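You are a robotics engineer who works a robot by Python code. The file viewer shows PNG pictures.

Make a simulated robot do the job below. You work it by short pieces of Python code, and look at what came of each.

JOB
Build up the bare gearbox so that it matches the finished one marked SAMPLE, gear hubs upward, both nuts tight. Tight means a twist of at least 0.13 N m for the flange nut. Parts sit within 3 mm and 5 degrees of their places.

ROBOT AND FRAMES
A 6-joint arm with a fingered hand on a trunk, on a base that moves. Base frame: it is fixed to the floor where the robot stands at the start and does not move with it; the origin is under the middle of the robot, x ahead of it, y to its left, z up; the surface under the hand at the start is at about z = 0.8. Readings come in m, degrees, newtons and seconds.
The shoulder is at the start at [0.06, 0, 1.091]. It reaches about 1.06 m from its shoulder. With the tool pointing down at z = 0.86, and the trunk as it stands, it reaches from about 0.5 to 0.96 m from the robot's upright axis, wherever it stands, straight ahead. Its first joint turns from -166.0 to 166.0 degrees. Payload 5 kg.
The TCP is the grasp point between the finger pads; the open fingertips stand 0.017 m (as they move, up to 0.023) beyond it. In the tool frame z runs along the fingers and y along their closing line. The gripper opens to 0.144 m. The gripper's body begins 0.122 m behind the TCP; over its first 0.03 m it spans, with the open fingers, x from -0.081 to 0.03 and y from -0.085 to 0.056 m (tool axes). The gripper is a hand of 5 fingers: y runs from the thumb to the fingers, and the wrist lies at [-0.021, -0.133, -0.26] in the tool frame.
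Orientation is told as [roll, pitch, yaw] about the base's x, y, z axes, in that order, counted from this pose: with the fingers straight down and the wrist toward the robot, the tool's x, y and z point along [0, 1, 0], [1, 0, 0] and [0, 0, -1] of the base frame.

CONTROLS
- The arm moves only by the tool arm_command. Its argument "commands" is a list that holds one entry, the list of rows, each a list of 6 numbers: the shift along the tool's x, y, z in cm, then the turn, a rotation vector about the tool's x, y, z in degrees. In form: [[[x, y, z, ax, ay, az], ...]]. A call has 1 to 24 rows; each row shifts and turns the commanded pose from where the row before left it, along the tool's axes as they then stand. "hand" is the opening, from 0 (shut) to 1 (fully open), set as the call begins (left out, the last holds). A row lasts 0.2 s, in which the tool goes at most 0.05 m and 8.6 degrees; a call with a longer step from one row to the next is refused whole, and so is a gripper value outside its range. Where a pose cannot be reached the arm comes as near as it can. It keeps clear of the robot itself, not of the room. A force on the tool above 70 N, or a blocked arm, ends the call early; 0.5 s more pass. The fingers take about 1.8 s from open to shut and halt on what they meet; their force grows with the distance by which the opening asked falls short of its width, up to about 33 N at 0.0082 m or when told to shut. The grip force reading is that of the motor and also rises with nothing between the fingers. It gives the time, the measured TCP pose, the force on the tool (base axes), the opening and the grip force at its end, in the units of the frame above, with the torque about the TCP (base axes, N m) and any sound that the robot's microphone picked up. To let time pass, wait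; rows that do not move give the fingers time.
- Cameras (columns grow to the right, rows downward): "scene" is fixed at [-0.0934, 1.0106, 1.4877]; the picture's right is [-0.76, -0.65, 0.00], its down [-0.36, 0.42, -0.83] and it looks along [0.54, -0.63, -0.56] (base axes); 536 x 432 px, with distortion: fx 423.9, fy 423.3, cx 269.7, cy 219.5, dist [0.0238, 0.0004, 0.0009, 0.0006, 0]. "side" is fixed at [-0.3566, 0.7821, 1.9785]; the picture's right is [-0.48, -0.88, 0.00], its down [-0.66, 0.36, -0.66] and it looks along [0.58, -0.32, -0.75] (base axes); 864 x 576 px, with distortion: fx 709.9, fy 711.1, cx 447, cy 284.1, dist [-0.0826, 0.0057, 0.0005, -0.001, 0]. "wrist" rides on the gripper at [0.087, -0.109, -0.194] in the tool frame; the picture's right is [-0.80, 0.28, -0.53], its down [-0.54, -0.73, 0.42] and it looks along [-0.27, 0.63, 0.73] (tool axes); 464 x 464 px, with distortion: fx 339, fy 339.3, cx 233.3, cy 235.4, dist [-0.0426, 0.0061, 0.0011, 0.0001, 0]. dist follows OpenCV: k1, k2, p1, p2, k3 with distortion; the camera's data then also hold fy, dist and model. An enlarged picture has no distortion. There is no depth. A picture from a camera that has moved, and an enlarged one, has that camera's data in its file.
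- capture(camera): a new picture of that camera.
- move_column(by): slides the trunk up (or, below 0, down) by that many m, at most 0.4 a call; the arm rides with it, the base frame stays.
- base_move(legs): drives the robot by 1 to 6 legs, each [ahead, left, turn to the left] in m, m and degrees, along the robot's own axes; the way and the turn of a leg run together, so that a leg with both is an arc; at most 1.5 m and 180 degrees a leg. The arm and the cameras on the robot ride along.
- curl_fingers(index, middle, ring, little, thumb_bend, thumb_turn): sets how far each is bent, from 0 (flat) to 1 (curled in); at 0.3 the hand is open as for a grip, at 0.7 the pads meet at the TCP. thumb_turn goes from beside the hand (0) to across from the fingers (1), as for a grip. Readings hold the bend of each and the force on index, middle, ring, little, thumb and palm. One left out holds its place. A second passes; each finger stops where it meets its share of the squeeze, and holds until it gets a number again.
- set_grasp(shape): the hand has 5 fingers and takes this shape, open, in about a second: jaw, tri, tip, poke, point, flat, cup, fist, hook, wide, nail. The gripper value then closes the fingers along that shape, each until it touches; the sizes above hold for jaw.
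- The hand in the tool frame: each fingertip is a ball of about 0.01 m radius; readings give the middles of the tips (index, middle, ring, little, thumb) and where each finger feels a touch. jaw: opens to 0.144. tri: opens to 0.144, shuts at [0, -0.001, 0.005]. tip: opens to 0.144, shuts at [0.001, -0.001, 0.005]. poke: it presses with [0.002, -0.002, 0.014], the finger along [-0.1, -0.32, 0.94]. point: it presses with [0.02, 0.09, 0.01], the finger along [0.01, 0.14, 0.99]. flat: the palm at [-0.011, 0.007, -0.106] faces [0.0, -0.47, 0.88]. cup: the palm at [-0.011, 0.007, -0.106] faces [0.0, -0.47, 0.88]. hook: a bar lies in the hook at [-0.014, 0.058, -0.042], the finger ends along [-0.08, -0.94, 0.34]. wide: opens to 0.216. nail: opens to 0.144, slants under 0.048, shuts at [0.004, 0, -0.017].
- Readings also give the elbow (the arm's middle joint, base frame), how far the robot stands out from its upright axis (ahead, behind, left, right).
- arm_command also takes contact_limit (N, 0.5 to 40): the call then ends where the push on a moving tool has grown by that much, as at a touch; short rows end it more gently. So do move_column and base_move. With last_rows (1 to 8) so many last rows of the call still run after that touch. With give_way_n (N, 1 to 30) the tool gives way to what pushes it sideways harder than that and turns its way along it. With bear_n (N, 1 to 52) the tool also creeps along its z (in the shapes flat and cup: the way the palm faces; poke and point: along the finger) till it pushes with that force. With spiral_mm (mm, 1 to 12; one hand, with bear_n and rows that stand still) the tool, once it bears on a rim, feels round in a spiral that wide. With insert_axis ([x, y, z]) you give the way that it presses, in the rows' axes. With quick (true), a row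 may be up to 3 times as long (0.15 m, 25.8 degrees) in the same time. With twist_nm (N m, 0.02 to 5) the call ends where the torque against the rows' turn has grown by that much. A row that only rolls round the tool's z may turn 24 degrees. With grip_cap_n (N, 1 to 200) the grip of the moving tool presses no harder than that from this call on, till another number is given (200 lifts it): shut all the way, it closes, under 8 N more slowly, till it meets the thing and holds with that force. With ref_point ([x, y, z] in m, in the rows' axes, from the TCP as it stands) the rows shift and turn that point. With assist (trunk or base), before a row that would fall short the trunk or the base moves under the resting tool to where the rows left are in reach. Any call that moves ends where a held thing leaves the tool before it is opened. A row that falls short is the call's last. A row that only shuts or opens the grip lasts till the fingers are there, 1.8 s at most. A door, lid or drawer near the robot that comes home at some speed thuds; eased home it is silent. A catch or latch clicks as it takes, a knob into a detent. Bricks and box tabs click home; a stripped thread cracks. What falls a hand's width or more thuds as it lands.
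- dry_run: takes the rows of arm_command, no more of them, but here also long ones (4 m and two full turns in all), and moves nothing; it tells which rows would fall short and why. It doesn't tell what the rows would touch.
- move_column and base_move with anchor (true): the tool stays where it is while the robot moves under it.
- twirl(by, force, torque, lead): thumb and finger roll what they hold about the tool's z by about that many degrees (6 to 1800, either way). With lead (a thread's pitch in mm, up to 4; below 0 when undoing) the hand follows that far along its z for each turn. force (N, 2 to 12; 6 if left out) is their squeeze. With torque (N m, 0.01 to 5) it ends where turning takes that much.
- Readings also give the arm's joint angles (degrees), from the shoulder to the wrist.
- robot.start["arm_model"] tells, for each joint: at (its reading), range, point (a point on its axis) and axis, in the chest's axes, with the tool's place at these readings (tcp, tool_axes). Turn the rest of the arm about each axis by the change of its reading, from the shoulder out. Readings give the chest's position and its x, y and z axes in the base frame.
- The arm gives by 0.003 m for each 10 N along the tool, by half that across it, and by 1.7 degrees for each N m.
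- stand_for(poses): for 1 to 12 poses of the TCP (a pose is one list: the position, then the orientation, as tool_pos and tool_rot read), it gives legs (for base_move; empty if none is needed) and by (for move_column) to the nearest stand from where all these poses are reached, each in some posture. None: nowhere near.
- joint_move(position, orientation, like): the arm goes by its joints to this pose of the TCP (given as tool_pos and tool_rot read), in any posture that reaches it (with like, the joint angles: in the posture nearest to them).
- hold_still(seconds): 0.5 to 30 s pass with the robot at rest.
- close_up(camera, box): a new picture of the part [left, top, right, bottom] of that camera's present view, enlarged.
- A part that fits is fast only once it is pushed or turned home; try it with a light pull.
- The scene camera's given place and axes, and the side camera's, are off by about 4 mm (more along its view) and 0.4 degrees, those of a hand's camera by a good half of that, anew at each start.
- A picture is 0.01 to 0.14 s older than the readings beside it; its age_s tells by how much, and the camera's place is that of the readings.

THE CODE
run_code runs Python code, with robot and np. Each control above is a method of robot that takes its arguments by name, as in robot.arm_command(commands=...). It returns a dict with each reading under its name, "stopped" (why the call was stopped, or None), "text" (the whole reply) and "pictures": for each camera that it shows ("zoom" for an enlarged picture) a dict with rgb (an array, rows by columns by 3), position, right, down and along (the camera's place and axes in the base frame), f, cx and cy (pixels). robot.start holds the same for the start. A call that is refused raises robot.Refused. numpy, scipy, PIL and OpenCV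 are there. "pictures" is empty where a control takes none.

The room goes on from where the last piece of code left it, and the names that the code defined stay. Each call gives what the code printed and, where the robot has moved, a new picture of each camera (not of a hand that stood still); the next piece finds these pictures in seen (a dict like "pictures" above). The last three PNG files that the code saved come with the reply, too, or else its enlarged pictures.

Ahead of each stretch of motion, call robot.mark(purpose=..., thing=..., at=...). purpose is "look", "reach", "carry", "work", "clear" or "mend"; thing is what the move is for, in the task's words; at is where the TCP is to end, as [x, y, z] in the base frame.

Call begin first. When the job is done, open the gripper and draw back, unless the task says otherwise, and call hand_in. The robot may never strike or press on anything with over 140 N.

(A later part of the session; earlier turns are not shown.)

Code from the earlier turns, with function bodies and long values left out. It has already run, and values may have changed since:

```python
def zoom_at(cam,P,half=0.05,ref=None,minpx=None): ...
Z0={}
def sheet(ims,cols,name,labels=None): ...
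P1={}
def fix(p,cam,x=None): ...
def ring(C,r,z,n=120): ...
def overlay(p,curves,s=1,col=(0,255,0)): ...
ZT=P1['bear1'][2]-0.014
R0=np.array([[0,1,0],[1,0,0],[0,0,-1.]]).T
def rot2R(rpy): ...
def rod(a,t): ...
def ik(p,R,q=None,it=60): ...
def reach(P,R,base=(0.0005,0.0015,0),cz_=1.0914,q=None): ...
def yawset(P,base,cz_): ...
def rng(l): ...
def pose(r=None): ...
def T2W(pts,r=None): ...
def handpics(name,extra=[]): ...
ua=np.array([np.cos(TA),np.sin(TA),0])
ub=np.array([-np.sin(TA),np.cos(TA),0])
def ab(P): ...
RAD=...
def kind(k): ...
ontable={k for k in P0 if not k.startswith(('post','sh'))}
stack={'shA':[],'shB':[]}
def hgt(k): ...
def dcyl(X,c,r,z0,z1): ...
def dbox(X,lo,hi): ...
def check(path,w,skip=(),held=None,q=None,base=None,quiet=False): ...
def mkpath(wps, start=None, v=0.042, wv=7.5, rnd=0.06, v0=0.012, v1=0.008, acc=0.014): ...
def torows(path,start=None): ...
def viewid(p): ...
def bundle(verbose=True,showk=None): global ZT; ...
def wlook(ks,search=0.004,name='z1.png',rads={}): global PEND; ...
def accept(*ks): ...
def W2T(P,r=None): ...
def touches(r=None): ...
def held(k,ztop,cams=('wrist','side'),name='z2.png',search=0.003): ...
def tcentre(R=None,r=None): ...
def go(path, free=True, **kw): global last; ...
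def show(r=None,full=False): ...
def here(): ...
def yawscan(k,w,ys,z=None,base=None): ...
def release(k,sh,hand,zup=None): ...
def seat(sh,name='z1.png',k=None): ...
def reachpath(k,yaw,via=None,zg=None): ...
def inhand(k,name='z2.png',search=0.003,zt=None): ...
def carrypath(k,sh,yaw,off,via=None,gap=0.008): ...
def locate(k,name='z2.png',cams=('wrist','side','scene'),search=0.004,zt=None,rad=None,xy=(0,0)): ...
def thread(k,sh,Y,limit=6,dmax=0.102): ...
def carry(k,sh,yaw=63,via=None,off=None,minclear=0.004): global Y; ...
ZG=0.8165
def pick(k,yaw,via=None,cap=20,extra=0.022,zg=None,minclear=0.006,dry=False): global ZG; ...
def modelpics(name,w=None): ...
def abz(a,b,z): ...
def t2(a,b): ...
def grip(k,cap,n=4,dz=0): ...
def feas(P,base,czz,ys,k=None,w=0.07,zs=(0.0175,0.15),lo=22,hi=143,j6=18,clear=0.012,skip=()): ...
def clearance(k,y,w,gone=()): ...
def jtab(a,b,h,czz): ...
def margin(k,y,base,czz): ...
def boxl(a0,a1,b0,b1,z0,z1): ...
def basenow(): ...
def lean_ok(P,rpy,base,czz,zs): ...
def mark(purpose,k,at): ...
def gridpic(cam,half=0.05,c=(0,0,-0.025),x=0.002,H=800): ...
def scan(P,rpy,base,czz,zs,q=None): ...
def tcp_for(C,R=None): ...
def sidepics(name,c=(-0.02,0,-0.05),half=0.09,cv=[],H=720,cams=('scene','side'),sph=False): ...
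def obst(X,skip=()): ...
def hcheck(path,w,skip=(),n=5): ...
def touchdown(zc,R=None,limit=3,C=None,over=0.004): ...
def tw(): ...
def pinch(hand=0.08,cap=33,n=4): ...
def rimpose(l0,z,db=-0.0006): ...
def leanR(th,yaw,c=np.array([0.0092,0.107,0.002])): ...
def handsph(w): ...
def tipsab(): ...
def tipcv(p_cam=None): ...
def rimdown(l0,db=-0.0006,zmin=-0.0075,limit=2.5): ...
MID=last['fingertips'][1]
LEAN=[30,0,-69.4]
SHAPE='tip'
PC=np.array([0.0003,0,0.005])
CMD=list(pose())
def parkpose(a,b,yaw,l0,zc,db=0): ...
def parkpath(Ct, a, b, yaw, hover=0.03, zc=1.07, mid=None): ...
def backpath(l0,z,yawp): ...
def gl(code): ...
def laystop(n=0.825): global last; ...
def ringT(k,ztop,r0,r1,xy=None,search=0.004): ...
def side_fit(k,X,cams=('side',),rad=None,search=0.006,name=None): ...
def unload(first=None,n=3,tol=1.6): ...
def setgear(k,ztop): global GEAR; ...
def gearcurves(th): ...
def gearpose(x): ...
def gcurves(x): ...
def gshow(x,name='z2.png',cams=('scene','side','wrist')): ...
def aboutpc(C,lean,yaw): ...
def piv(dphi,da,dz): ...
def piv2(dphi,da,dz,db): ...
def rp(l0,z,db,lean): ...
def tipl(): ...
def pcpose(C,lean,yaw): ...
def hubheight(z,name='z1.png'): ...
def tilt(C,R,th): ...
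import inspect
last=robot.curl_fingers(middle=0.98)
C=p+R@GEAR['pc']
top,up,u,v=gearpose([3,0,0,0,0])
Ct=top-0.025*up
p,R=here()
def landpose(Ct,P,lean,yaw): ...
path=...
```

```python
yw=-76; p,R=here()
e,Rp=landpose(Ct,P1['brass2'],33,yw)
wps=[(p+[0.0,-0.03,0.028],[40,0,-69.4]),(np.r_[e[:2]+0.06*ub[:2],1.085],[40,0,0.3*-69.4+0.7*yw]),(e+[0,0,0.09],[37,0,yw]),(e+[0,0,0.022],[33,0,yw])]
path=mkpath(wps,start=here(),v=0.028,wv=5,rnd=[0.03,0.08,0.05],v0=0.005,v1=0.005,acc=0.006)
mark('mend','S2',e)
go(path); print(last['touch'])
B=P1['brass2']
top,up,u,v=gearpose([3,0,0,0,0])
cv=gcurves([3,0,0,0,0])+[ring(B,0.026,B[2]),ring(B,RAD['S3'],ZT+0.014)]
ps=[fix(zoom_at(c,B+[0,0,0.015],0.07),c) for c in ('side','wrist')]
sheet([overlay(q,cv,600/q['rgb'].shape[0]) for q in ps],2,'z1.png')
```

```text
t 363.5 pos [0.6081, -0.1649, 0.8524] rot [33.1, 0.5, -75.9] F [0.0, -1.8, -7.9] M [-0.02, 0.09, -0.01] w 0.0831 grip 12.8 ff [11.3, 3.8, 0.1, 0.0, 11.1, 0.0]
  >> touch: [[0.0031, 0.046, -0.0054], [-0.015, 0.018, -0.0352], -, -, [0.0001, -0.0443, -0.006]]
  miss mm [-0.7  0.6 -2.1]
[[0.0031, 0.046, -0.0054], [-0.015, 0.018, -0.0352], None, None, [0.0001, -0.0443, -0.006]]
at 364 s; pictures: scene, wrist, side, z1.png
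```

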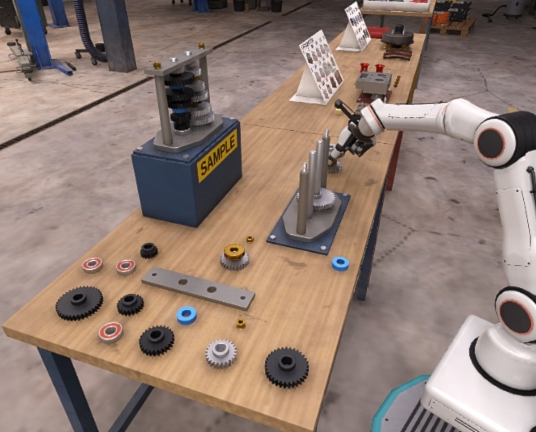

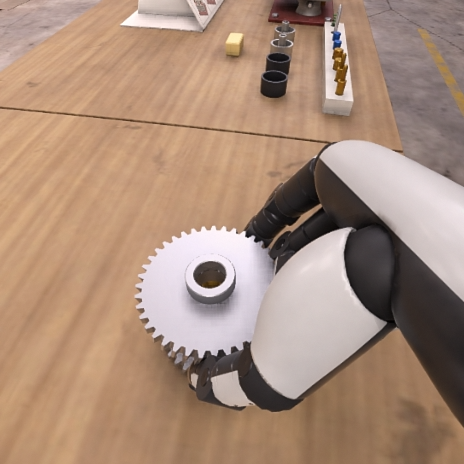

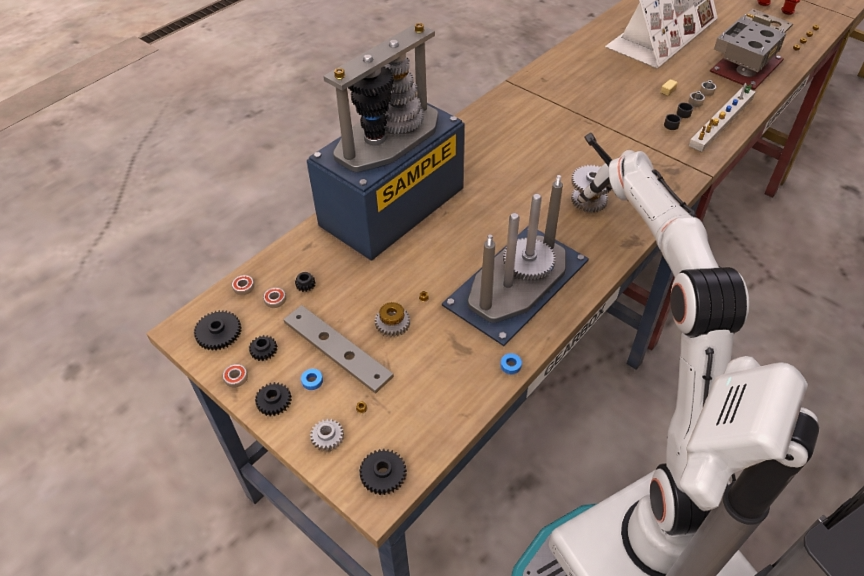

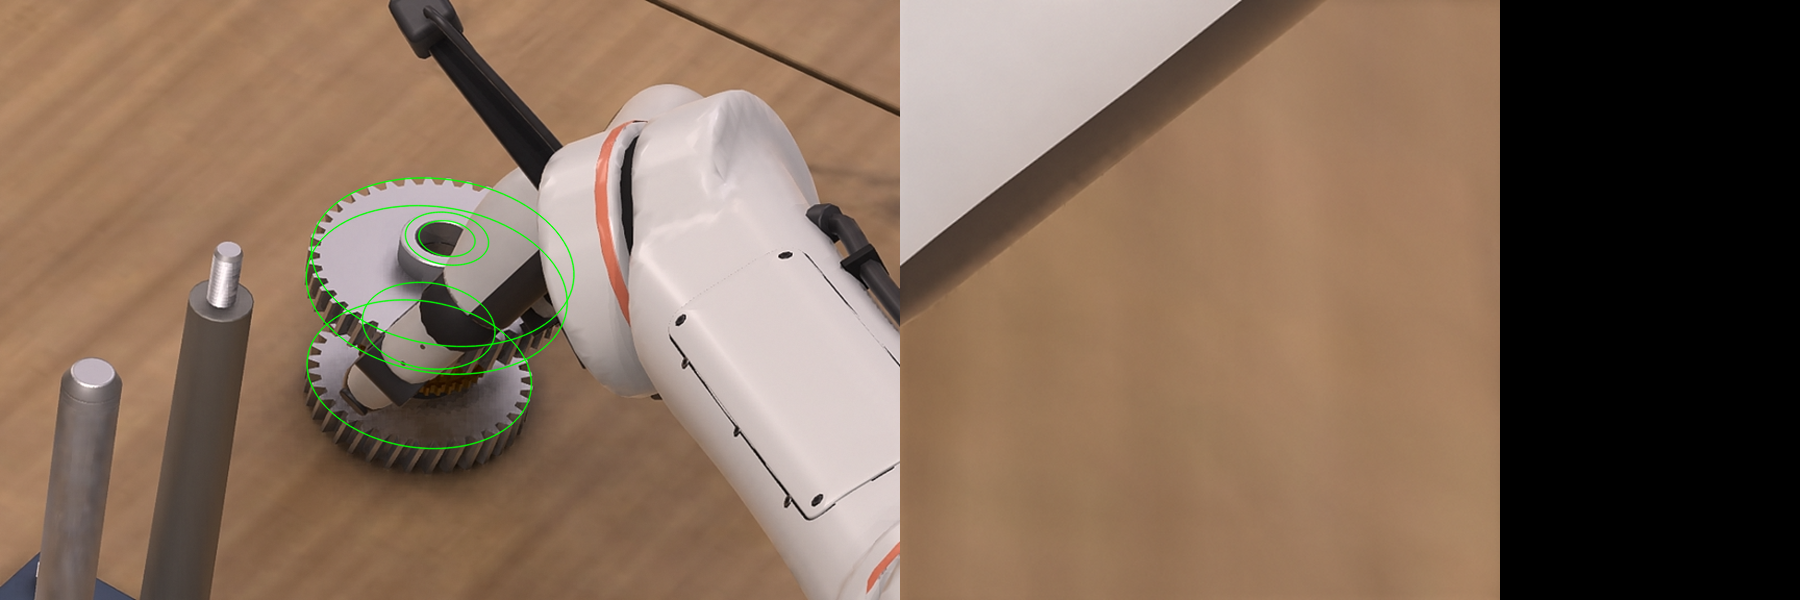

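```python
p,R=here()
path=[(p+np.array([0.0004,-0.0003,0])*min(1,d/0.012)-np.array([0,0,d]),R) for d in (0.004,0.008,0.012,0.015,0.018,0.020,0.022,0.024,0.026,0.028)]
go(path,free=False,contact_limit=5); print(last['touch']); tipsab()
ps=[fix(zoom_at(c,B+[0,0,0.0],0.05),c) for c in ('side','scene')]
sheet([overlay(q,[],560/q['rgb'].shape[0]) for q in ps],2,'z1.png')
```

```text
t 365.9 pos [0.6095, -0.1665, 0.8321] rot [33.1, 0.5, -75.9] F [-0.6, -0.3, -4.7] M [0.05, 0.06, -0.03] w 0.0825 grip 12.0 ff [10.7, 2.7, 0.0, 0.0, 9.9, 0.1]
  >> touch: [[0.0044, 0.047, -0.0066], [-0.0143, 0.0195, -0.0351], -, -, [0.002, -0.045, -0.0064]]
  >> stopped in row 9: the force on the tool changed by as much as was asked; the commanded pose now lies on the row's line, as far along as the tool got
  miss mm [ 0.7 -1.1  6.8]
[[0.0044, 0.047, -0.0066], [-0.0143, 0.0195, -0.0351], None, None, [0.002, -0.045, -0.0064]]
   index l,b,z-face mm -12.2 -342.5 -51.7
   middle l,b,z-face mm 35.4 -276.6 9.2
   thumb l,b,z-face mm -21.8 -245.8 -51.1
at 366 s; pictures: scene, wrist, side, z1.png
```

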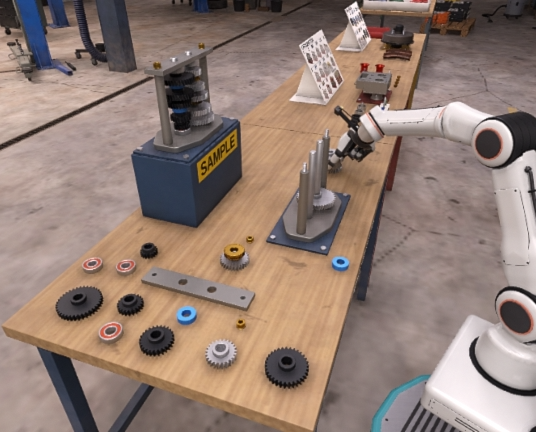

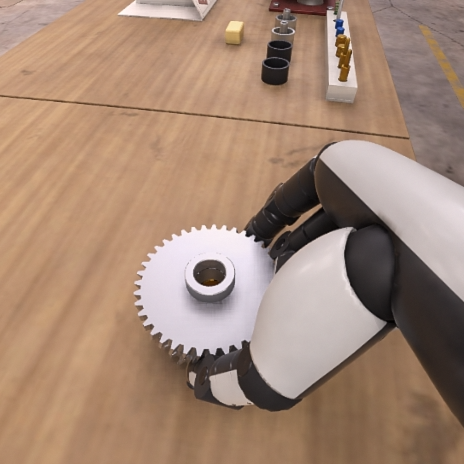

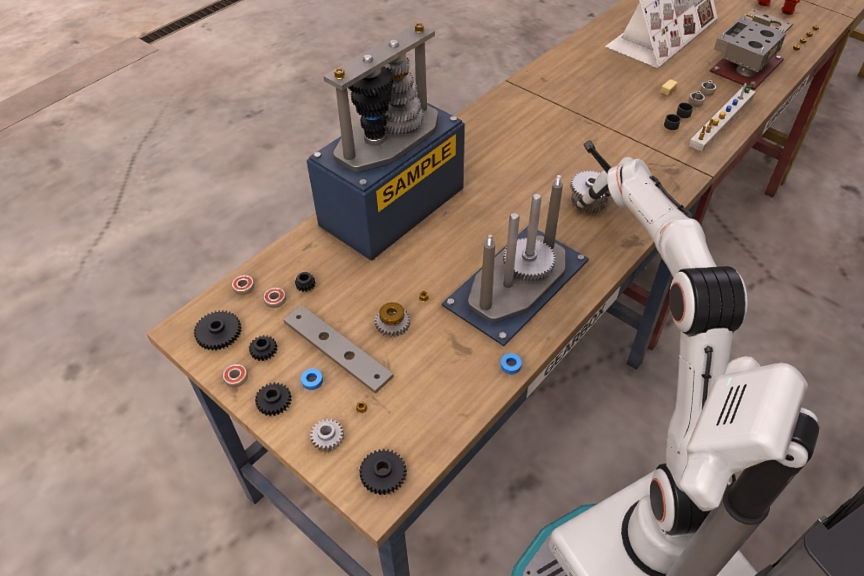

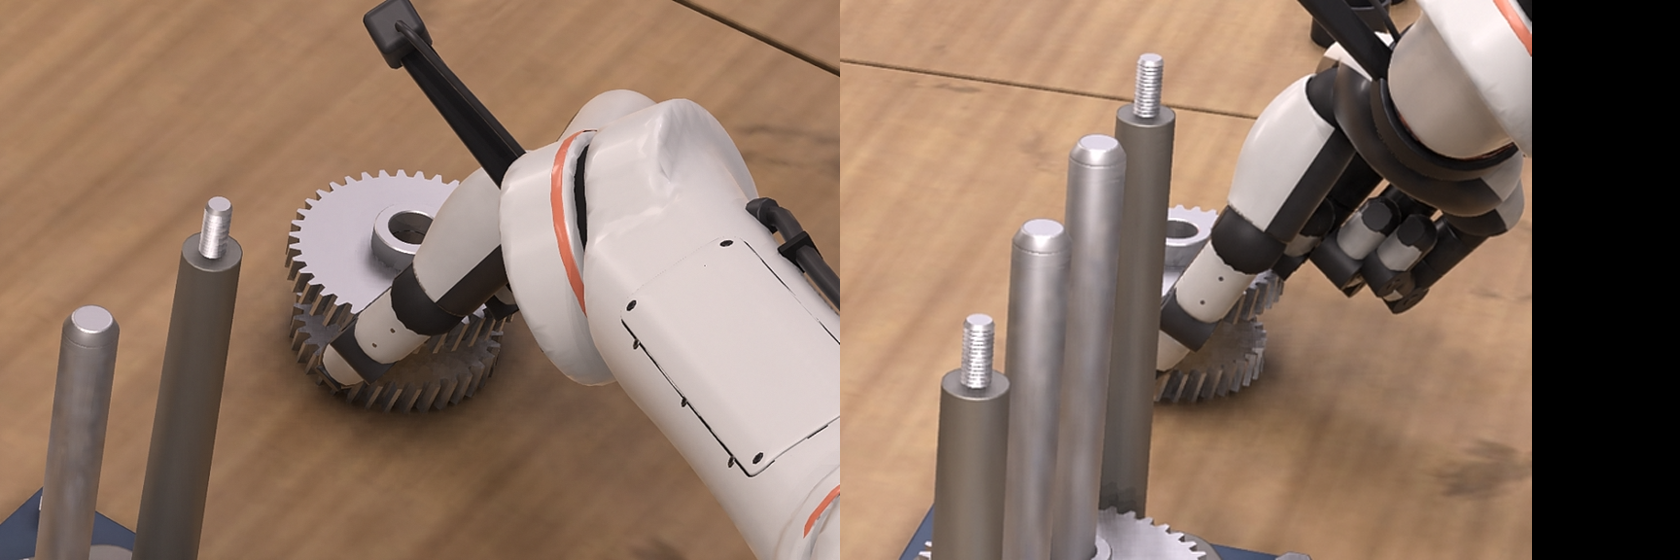

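```python
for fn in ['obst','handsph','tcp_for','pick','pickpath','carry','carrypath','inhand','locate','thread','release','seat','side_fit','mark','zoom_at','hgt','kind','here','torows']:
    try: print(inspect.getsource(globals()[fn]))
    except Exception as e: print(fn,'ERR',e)
print(ontable,stack,MID,LEAN,ZG,Z0,R0)
```

```text
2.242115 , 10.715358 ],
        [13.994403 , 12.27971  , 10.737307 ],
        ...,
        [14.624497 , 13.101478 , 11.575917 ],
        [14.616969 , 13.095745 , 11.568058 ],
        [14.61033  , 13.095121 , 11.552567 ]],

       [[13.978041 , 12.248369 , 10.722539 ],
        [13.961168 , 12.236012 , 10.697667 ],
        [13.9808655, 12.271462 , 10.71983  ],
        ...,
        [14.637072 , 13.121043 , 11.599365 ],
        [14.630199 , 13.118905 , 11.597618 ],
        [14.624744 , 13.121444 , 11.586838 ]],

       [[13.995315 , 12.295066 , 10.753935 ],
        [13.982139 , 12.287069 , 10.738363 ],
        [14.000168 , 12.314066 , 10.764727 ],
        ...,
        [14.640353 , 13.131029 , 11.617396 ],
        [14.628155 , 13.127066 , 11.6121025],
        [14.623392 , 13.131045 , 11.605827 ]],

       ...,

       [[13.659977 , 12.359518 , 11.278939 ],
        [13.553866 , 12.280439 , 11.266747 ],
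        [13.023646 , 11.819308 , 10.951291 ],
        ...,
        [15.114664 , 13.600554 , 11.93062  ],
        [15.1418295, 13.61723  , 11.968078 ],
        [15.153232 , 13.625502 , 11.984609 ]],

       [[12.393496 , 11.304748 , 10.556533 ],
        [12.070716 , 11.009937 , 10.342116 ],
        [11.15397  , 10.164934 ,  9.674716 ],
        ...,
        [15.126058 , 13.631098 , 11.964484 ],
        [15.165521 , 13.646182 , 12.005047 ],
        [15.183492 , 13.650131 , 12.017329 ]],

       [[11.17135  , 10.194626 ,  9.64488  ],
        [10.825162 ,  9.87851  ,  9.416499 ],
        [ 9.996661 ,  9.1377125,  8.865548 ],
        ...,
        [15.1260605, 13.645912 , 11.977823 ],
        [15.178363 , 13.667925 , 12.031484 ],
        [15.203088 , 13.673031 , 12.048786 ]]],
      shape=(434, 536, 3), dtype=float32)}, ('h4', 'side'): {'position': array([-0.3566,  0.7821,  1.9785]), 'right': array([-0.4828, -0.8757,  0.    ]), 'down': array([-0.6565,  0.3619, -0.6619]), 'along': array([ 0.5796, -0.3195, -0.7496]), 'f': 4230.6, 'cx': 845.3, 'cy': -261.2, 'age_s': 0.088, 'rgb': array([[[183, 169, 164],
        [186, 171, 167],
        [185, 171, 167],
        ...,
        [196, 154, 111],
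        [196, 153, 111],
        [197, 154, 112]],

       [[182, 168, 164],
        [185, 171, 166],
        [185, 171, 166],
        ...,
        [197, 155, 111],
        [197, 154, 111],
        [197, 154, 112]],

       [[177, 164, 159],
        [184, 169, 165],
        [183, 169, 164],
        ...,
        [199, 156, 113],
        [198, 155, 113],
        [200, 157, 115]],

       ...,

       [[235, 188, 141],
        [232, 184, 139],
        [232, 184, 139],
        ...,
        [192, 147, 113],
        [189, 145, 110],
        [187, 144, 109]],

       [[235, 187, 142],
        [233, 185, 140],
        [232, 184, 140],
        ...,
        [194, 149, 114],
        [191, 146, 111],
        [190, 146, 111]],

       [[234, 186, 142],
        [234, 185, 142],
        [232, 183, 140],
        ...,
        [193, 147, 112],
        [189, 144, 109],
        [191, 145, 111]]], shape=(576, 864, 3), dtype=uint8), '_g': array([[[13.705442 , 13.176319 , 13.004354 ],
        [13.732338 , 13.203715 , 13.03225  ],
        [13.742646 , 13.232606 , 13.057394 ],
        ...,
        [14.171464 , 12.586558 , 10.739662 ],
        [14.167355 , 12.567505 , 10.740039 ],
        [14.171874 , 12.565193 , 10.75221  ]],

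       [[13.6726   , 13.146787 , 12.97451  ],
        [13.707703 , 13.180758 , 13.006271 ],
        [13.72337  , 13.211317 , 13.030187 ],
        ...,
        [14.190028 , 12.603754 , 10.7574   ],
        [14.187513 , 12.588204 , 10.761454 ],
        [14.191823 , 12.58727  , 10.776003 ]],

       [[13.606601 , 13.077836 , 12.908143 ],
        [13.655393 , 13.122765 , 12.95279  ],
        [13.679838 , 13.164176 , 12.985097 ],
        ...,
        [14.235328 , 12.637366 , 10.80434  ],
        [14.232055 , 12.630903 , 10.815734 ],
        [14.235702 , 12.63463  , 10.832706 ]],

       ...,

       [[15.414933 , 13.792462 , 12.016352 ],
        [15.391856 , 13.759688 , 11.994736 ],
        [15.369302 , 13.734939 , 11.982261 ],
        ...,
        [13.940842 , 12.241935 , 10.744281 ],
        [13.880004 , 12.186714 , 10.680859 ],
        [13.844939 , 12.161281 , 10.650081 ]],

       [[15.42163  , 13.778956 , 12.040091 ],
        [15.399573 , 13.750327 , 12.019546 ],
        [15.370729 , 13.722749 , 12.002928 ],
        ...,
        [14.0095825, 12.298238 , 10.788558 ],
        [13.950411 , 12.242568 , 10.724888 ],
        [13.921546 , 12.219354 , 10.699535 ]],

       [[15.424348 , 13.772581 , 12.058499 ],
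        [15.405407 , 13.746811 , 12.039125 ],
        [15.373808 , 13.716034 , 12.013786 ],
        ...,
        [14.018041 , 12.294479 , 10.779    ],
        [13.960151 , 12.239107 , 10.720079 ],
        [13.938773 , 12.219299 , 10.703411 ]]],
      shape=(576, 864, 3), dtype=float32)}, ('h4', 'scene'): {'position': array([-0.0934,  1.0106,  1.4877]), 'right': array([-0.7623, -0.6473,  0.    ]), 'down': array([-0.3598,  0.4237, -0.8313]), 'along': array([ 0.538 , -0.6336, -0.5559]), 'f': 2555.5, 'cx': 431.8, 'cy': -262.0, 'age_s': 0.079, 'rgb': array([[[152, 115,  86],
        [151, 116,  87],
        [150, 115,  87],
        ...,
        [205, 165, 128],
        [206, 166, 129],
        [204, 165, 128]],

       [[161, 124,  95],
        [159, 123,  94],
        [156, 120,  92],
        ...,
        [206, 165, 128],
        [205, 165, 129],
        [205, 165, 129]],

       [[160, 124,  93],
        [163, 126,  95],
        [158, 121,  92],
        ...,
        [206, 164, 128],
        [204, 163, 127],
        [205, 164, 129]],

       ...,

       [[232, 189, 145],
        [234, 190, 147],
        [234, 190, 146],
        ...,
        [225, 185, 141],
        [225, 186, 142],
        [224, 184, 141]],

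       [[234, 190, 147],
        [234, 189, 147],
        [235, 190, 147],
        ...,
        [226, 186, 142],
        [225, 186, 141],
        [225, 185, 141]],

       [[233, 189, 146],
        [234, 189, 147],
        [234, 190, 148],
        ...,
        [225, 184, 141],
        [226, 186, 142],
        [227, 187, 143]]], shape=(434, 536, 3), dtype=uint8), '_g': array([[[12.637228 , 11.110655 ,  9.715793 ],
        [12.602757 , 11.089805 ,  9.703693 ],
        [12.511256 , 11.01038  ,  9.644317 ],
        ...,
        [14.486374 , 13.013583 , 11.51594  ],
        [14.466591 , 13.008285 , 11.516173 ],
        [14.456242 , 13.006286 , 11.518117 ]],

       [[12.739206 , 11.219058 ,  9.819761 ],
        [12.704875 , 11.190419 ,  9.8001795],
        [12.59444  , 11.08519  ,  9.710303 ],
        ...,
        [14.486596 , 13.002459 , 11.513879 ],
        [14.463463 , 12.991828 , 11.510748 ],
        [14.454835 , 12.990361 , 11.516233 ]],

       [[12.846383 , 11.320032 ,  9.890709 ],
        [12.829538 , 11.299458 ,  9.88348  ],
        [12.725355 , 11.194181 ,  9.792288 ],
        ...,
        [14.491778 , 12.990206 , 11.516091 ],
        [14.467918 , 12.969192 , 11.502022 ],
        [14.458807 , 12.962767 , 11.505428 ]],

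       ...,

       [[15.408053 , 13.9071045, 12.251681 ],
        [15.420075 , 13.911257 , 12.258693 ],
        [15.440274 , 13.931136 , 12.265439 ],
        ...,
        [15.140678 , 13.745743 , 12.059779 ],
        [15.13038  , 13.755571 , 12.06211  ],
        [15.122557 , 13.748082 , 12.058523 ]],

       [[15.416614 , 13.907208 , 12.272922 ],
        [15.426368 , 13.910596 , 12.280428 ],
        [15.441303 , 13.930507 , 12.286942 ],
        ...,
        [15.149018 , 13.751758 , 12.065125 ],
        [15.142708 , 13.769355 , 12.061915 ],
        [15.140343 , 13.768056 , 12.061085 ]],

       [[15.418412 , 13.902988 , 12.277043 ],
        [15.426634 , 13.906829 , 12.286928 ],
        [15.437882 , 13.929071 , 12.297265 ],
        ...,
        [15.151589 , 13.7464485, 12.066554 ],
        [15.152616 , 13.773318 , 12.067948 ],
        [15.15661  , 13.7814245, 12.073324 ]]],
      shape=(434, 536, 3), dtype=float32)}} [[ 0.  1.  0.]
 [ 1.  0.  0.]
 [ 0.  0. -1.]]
at 366 s; pictures: none, as the robot has not moved
```

```python
zf=0.8541; stack['shB']=['bear4','S1']; P1['S2']=np.r_[P1['brass2'][:2],ZT+0.064]
print(PC,SHAPE)
p,R=here()
E=rp(0.0215,-0.008,-0.0003,30)[0]
wps=[(p+[0,0,0.012]-0.004*ua,[33,0,yw]),(p+[0,0,0.075]-0.07*ua,[32,0,yw]),(rp(0.09,0.08,-0.07,30)[0],LEAN),(rp(0.055,0.035,0,30)[0],LEAN),(rp(0.028,0.002,-0.0003,30)[0],LEAN),(E,LEAN)]
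pathb=[(p,R)]*3+mkpath(wps,start=here(),v=0.035,rnd=[0.006,0.05,0.05,0.02,0.005],v0=0.004,v1=0.004,acc=0.008)
check(pathb,0.108,skip=('S2','S3','brass2')); check(pathb[:-3],0.108,skip=('S2','S3','brass2')); print(len(pathb))
print(robot.dry_run(commands=[torows(pathb,tuple(CMD))[:24]])['text'][:400])
```

```text
[0.0003 0.     0.005 ] tip
rows 21 ik err 0.0000 max dq [5. 5. 0. 5. 5. 2. 8.] q end [ -0.  -6.   0. 120. -58.  41. 102.] 
  nearest [('on_S1', (-0.0003, 20, 10)), ('postR', (0.0009, 20, 0)), ('shA', (0.004, 20, 10)), ('gbase', (0.0095, 20, 0))]
rows 18 ik err 0.0000 max dq [5. 5. 0. 5. 5. 2. 8.] q end [  1. -11.   0. 121. -54.  44.  95.] 
  nearest [('on_S1', (0.0164, 17, 0)), ('table', (0.017, 0, 0)), ('postR', (0.0197, 17, 0)), ('shA', (0.0234, 17, 10))]
21
every row is in reach
fingertips at the last pose, as now bent (base frame): [[0.488, 0.053, 0.844], [0.418, 0.092, 0.907], [0.395, 0.076, 0.911], [0.377, 0.071, 0.909], [0.452, 0.144, 0.843]]
at 366 s; pictures: scene, wrist, side
```

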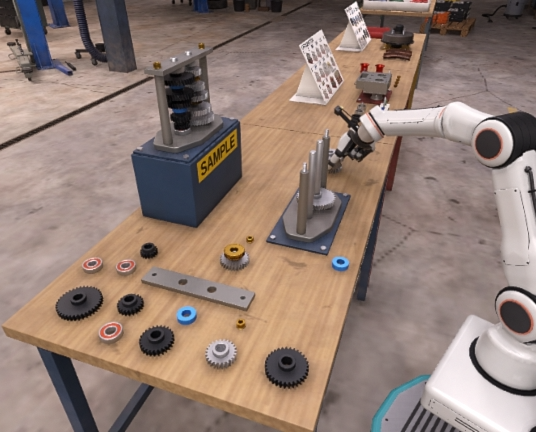

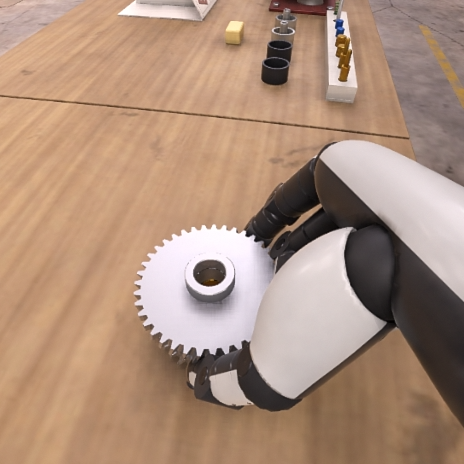

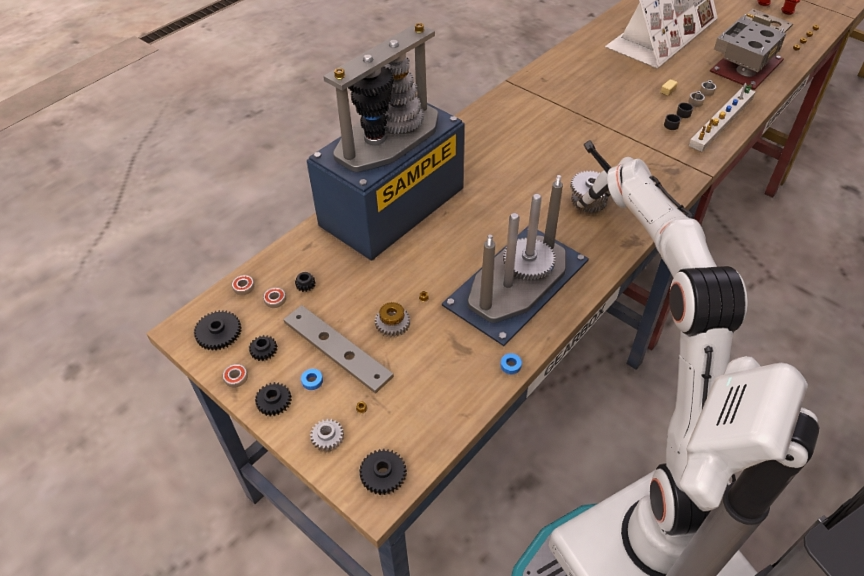

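```python
mark('mend','S1',E)
go(pathb[:-2],hand=0.73); ontable.add('S2'); tipsab()
side_fit('S2',P1['S2'],name='z1.png')
```

```text
t 372.0 pos [0.4607, 0.0929, 0.8598] rot [30.0, -0.3, -69.3] F [0.5, 0.3, -1.3] M [-0.02, -0.05, 0.0] w 0.1025 grip 0.0 ff [0.0, 0.0, 0.0, 0.1, 0.0, 0.0]
  tips [[0.0008, 0.0639, 0.0042], [-0.0124, -0.0052, -0.0673], [0.0002, -0.064, 0.004]]
  miss mm [-0.1  0.4 -3.1]
   index l,b,z-face mm 30.0 -63.7 2.8
   middle l,b,z-face mm 77.3 5.6 57.8
   thumb l,b,z-face mm 30.8 64.2 2.0
side S2 [ 0.6203 -0.1635  0.8641] [0.9 0.3 0. ]
at 372 s; pictures: scene, wrist, side, z1.png
```

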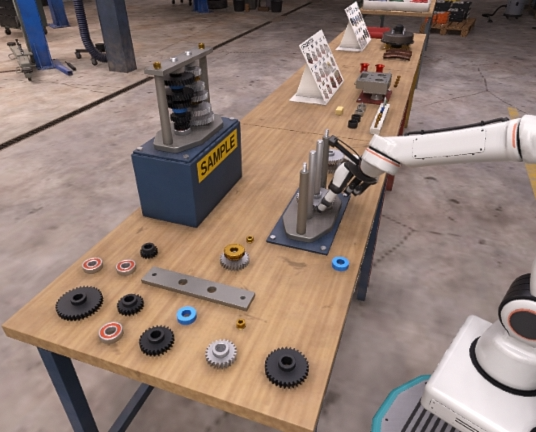

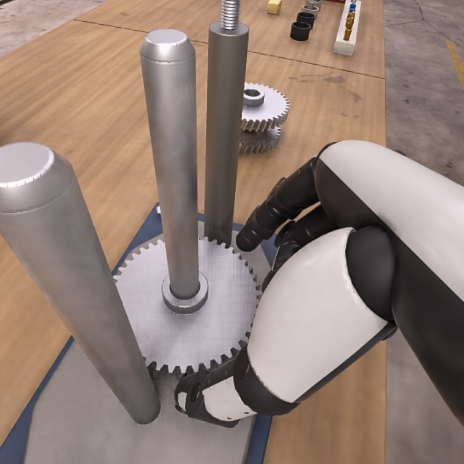

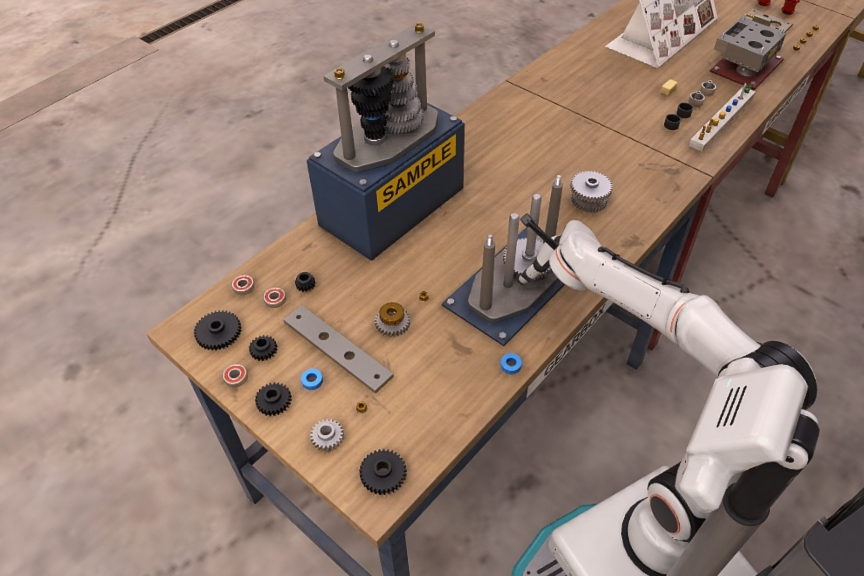

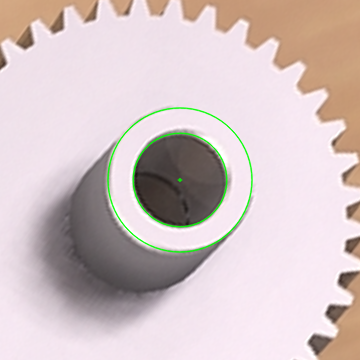

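```python
P1['S2']=np.array([0.6203,-0.1635,0.8641]); print(last['bend'])
p,R=here(); print(p,pose()[0])
c=np.mean([T2W(last['fingertips'][i])[0] for i in (0,4)],0)
def to_tips(l,z,b=0.0): return p+(np.r_[(P1['shB']-l*ua+b*ub)[:2],zf+z]-c)
path=[(to_tips(l,z),R) for l,z in ((0.026,-0.002),(0.022,-0.006),(0.0197,-0.009),(0.0192,-0.011),(0.019,-0.013),(0.019,-0.015),(0.019,-0.017),(0.019,-0.019))]
mark('mend','S1',path[-3][0])
go(path,free=False,contact_limit=5); tipsab(); print(tw())
```

```text
[0.4, 0.93, 0.95, 0.96, 0.42, 0.99]
[0.46076484 0.09269658 0.86122705] [0.4607 0.0929 0.8598]
t 374.3 pos [0.4714, 0.0977, 0.8435] rot [30.0, -0.1, -69.2] F [-1.0, -1.8, 2.0] M [0.09, 0.1, 0.12] w 0.1068 grip 0.1 ff [0.0, 0.0, 0.0, 0.1, 2.7, 0.0]
  >> touch: [-, -, -, -, [-0.0035, -0.0698, 0.0154]]
  >> stopped in row 8: the force on the tool changed by as much as was asked; the commanded pose now lies on the row's line, as far along as the tool got
  miss mm [-0.1  1.2  3.7]
   index l,b,z-face mm 18.2 -63.0 -13.7
   middle l,b,z-face mm 65.6 6.0 41.5
   thumb l,b,z-face mm 19.0 64.4 -15.8
[None, None, None, None, [0.451, 0.1646, 0.8283]]
at 374 s; pictures: scene, wrist, side
```

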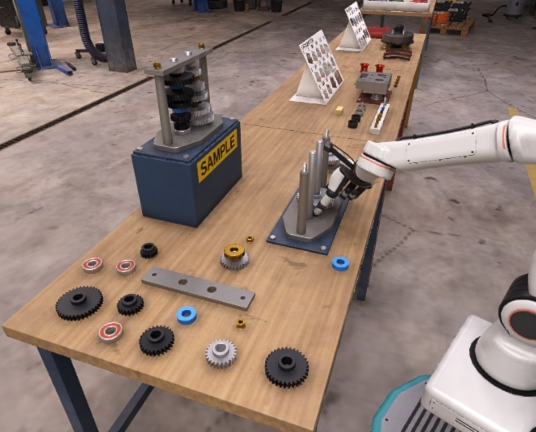

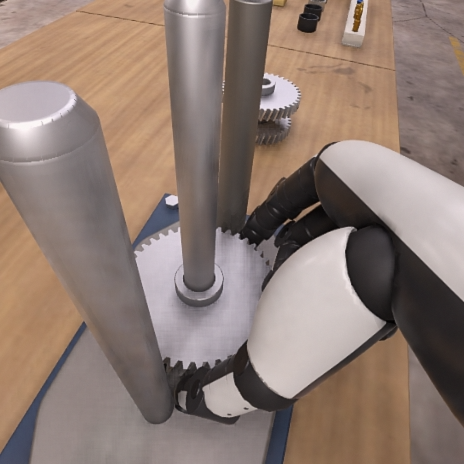

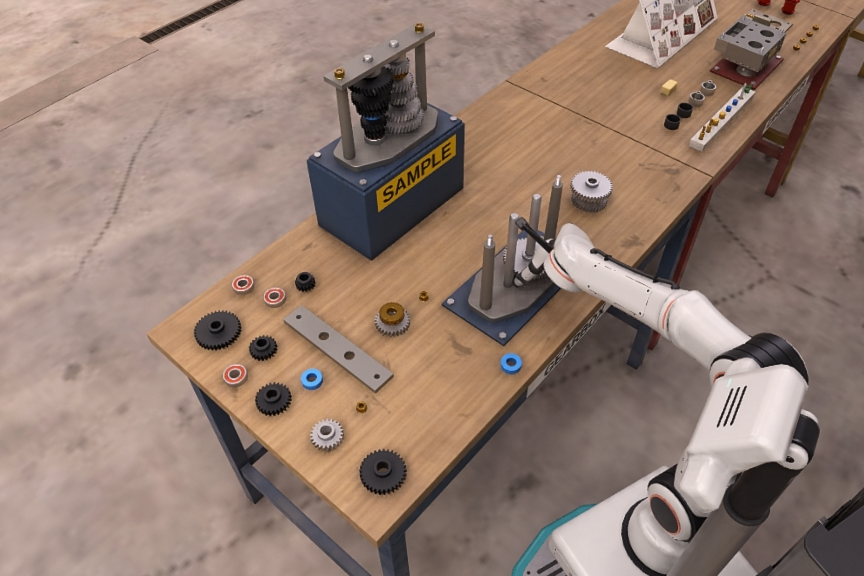

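```python
def rollabout(Cw,deg,shift=(0,0,0),n=3,hold=1):
    p,R=here(); out=[]
    for t in np.arange(1,n+1)/n:
        Q=rod(ua,np.radians(deg*t)); out.append((Cw+Q@(p-Cw)+t*np.array(shift),Q@R))
    return out+[out[-1]]*hold
th=T2W(last['fingertips'][4])[0]
go(rollabout(th,1.8,shift=np.array([0,0,-0.0005])+0.001*ua-0.0006*ub,n=2),free=False); tipsab(); print(tw())
pinch(hand=0.59,cap=33,n=4); tipsab(); print(last['bend'],last['touch'])
```

```text
t 375.3 pos [0.472, 0.0961, 0.8447] rot [29.9, 0.9, -69.7] F [-3.6, -0.2, 5.0] M [-0.32, -0.08, -0.14] w 0.1047 grip 0.0 ff [7.2, 0.0, 0.0, 0.0, 0.2, 0.0]
  >> touch: [[-0.0044, 0.0665, 0.0167], -, -, -, -]
  miss mm [-0.6 -1.3  3.7]
   index l,b,z-face mm 18.4 -63.2 -15.9
   middle l,b,z-face mm 65.4 3.8 42.8
   thumb l,b,z-face mm 18.8 63.9 -11.6
[[0.4992, 0.0355, 0.827], None, None, None, None]
t 376.6 pos [0.4718, 0.097, 0.8441] rot [30.1, 1.1, -69.4] F [-3.9, 2.0, 4.5] M [-0.21, -0.02, 0.06] w 0.0943 grip 33.1 ff [31.5, 0.1, 0.0, 0.0, 32.0, 0.1]
  tips [[0.0013, 0.057, 0.0059], [-0.0117, -0.0057, -0.0792], [-0.0013, -0.0581, 0.0034]]
  >> mean force: [-3.15, 1.38, 4.71]
  >> touch: [[0.001, 0.053, 0.0073], -, -, -, [0.0001, -0.0503, 0.005]]
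  miss mm [-0.8 -0.4  3.1]
  touch world [[0.4946, 0.0491, 0.8373], None, None, None, [0.4565, 0.1451, 0.8408]]
   index l,b,z-face mm 17.0 -56.8 -15.5
   middle l,b,z-face mm 70.9 4.6 52.8
   thumb l,b,z-face mm 20.5 58.3 -12.5
[0.43, 0.98, 1.0, 1.0, 0.46, 1.0] [[0.001, 0.053, 0.0073], None, None, None, [0.0001, -0.0503, 0.005]]
at 377 s; pictures: scene, wrist, side
```

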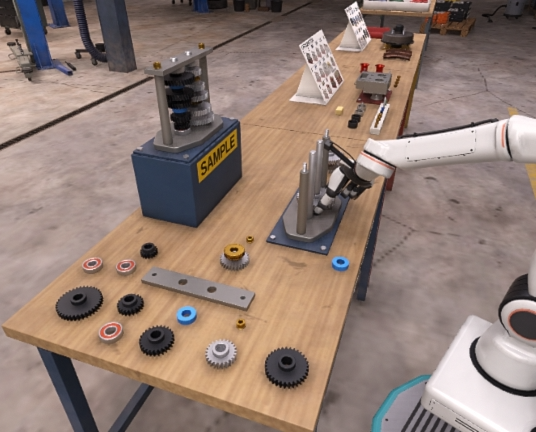

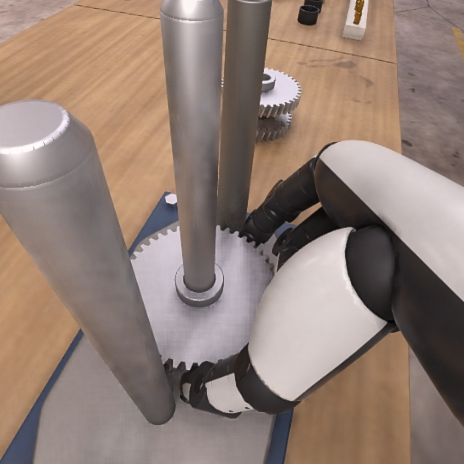

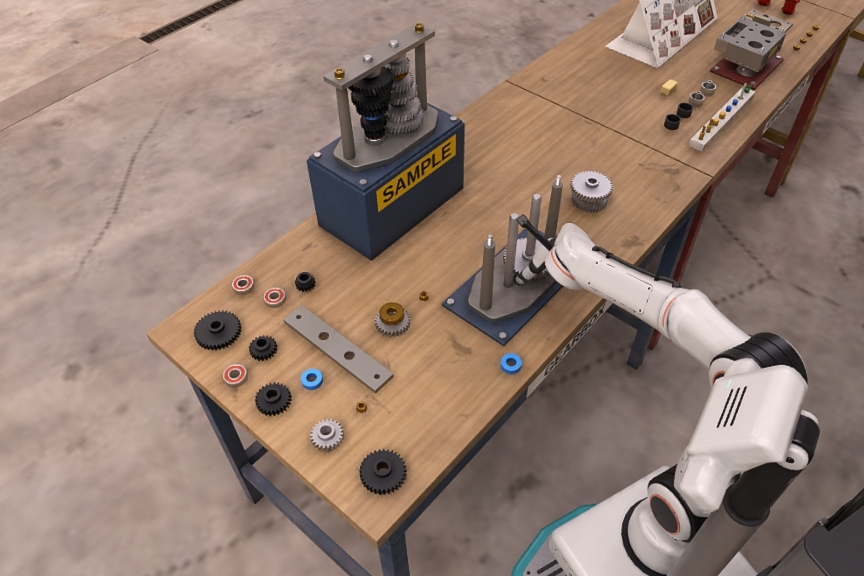

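```python
p,R=here(); mark('mend','S1',p+[0,0,0.024])
go([(p+np.array([0,0,d])+ua*min(d,0.012)/0.012*0.003,R) for d in (0.003,0.007,0.012,0.018,0.023,0.027,0.028)],free=False); tipsab(); print(tw(),last['touch'])
```

```text
t 378.5 pos [0.4736, 0.0982, 0.8611] rot [29.2, 2.0, -69.6] F [-4.5, -1.7, -13.2] M [0.17, 0.03, 0.02] w 0.0941 grip 33.0 ff [32.1, 0.0, 0.1, 0.0, 30.9, 0.0]
  >> touch: [[0.001, 0.0517, 0.0051], -, -, -, [-0.0046, -0.0501, 0.0049]]
  miss mm [-1.8 -0.2 -7.9]
   index l,b,z-face mm 17.3 -57.3 -1.0
   middle l,b,z-face mm 70.0 2.6 73.7
   thumb l,b,z-face mm 22.4 57.7 3.4
[[0.4947, 0.0511, 0.8553], None, None, None, [0.4545, 0.1448, 0.8563]] [[0.001, 0.0517, 0.0051], None, None, None, [-0.0046, -0.0501, 0.0049]]
at 378 s; pictures: scene, wrist, side
```

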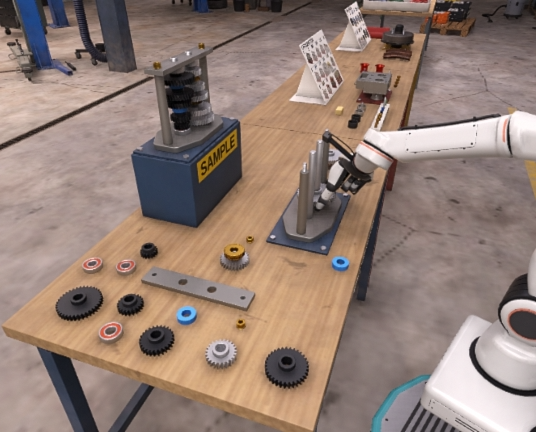

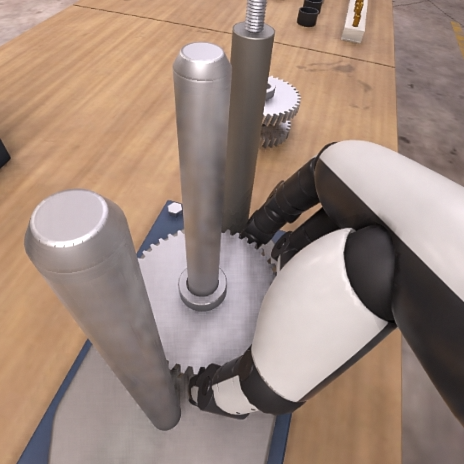

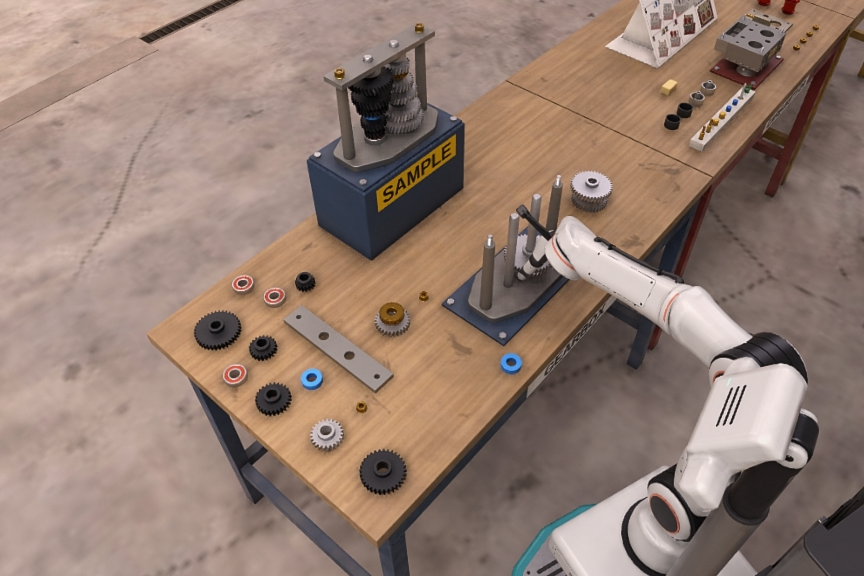

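```python
ix=T2W(last['touch'][0])[0]
go(rollabout(ix,-6.0,shift=0.002*ua,n=5,hold=2),free=False); tipsab(); print(tw(),last['touch'],last['bend'])
```

```text
t 379.9 pos [0.4745, 0.0978, 0.8607] rot [29.7, -2.3, -69.7] F [-9.3, -3.6, -4.3] M [1.13, 0.53, 0.11] w 0.0942 grip 33.0 ff [33.2, 0.0, 0.1, 0.1, 32.3, 0.0]
  >> mean force: [-9.57, -3.99, -4.74]
  >> touch: [[-0.001, 0.0518, 0.0061], -, -, -, [-0.0023, -0.0503, 0.0048]]
  miss mm [-0.9 -1.4  5. ]
   index l,b,z-face mm 16.9 -58.5 2.8
   middle l,b,z-face mm 69.9 6.9 72.6
   thumb l,b,z-face mm 19.0 56.1 -1.2
[[0.4946, 0.0498, 0.857], None, None, None, [0.4575, 0.1449, 0.8534]] [[-0.001, 0.0518, 0.0061], None, None, None, [-0.0023, -0.0503, 0.0048]] [0.43, 1.0, 1.0, 1.0, 0.46, 1.0]
at 380 s; pictures: scene, wrist, side
```

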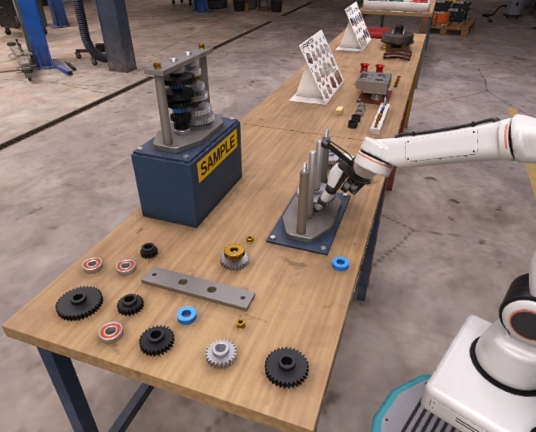

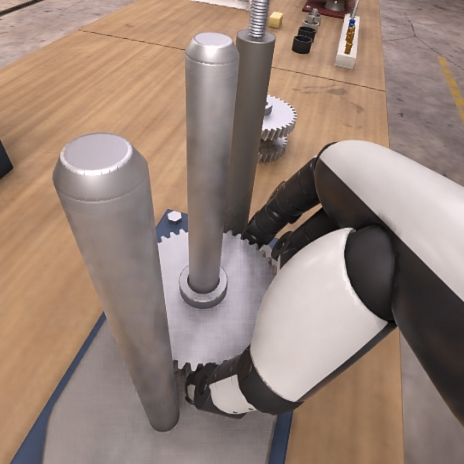

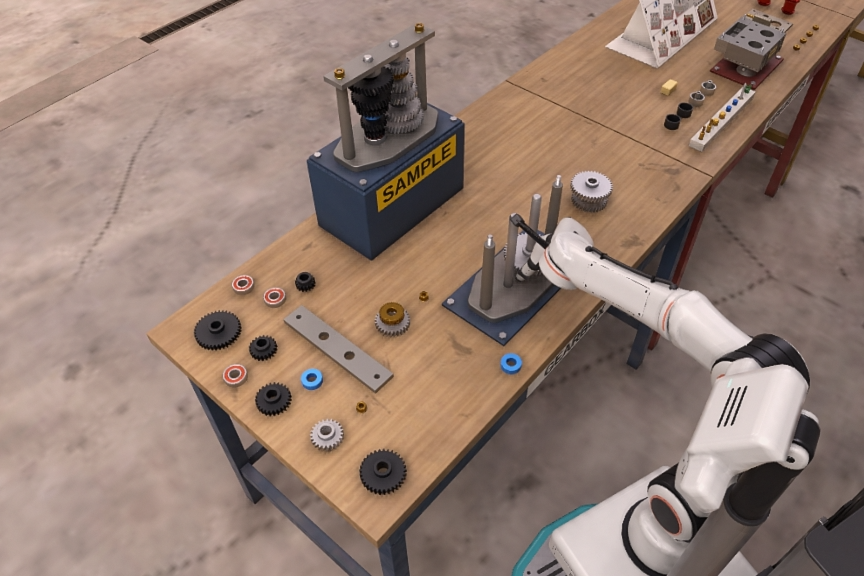

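```python
ix=T2W(last['touch'][0])[0]
go(rollabout(ix,-2.5,shift=np.array([0,0,-0.006]),n=4,hold=2),free=False); tipsab(); print(tw(),last['touch'],last['bend'])
def hubpic(z,name='z1.png',k='S1',half=0.06):
    X=np.r_[P1['shB'][:2],z]; ref=fix(robot.capture(camera='wrist')['pictures']['wrist'],'wrist')
    ps=[fix(zoom_at('scene',X-[0,0,0.01],half),'scene'),fix(zoom_at('wrist',X-[0,0,0.01],half+0.02,ref=ref),'wrist')]
    cv=[ring(X,0.016,z),ring(X,RAD[k],z-0.011),ring(X,RAD[k],z-0.025)]
    sheet([overlay(q,cv,700/q['rgb'].shape[0]) for q in ps],2,name)
hubpic(0.880)
```

```text
t 381.6 pos [0.4751, 0.0984, 0.8523] rot [29.7, -7.0, -69.5] F [-7.0, -3.2, -3.7] M [-0.15, -0.04, 0.02] w 0.0883 grip 10.4 ff [4.6, 0.0, 0.1, 0.0, 8.7, 0.1]
  >> mean force: [-10.35, -6.12, -3.84]
  >> touch: [[0.0014, 0.0502, 0.0061], -, -, -, [-0.0036, -0.0505, -0.0051]]
  miss mm [ 0.6  0.5 -0.1]
   index l,b,z-face mm 15.6 -57.1 -0.5
   middle l,b,z-face mm 69.7 11.8 64.4
   thumb l,b,z-face mm 21.7 50.6 -15.6
[[0.4967, 0.0527, 0.8538], None, None, None, [0.4521, 0.1437, 0.8488]] [[0.0014, 0.0502, 0.0061], None, None, None, [-0.0036, -0.0505, -0.0051]] [0.43, 1.0, 1.0, 1.0, 0.47, 1.0]
at 382 s; pictures: scene, wrist, side, z1.png
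```

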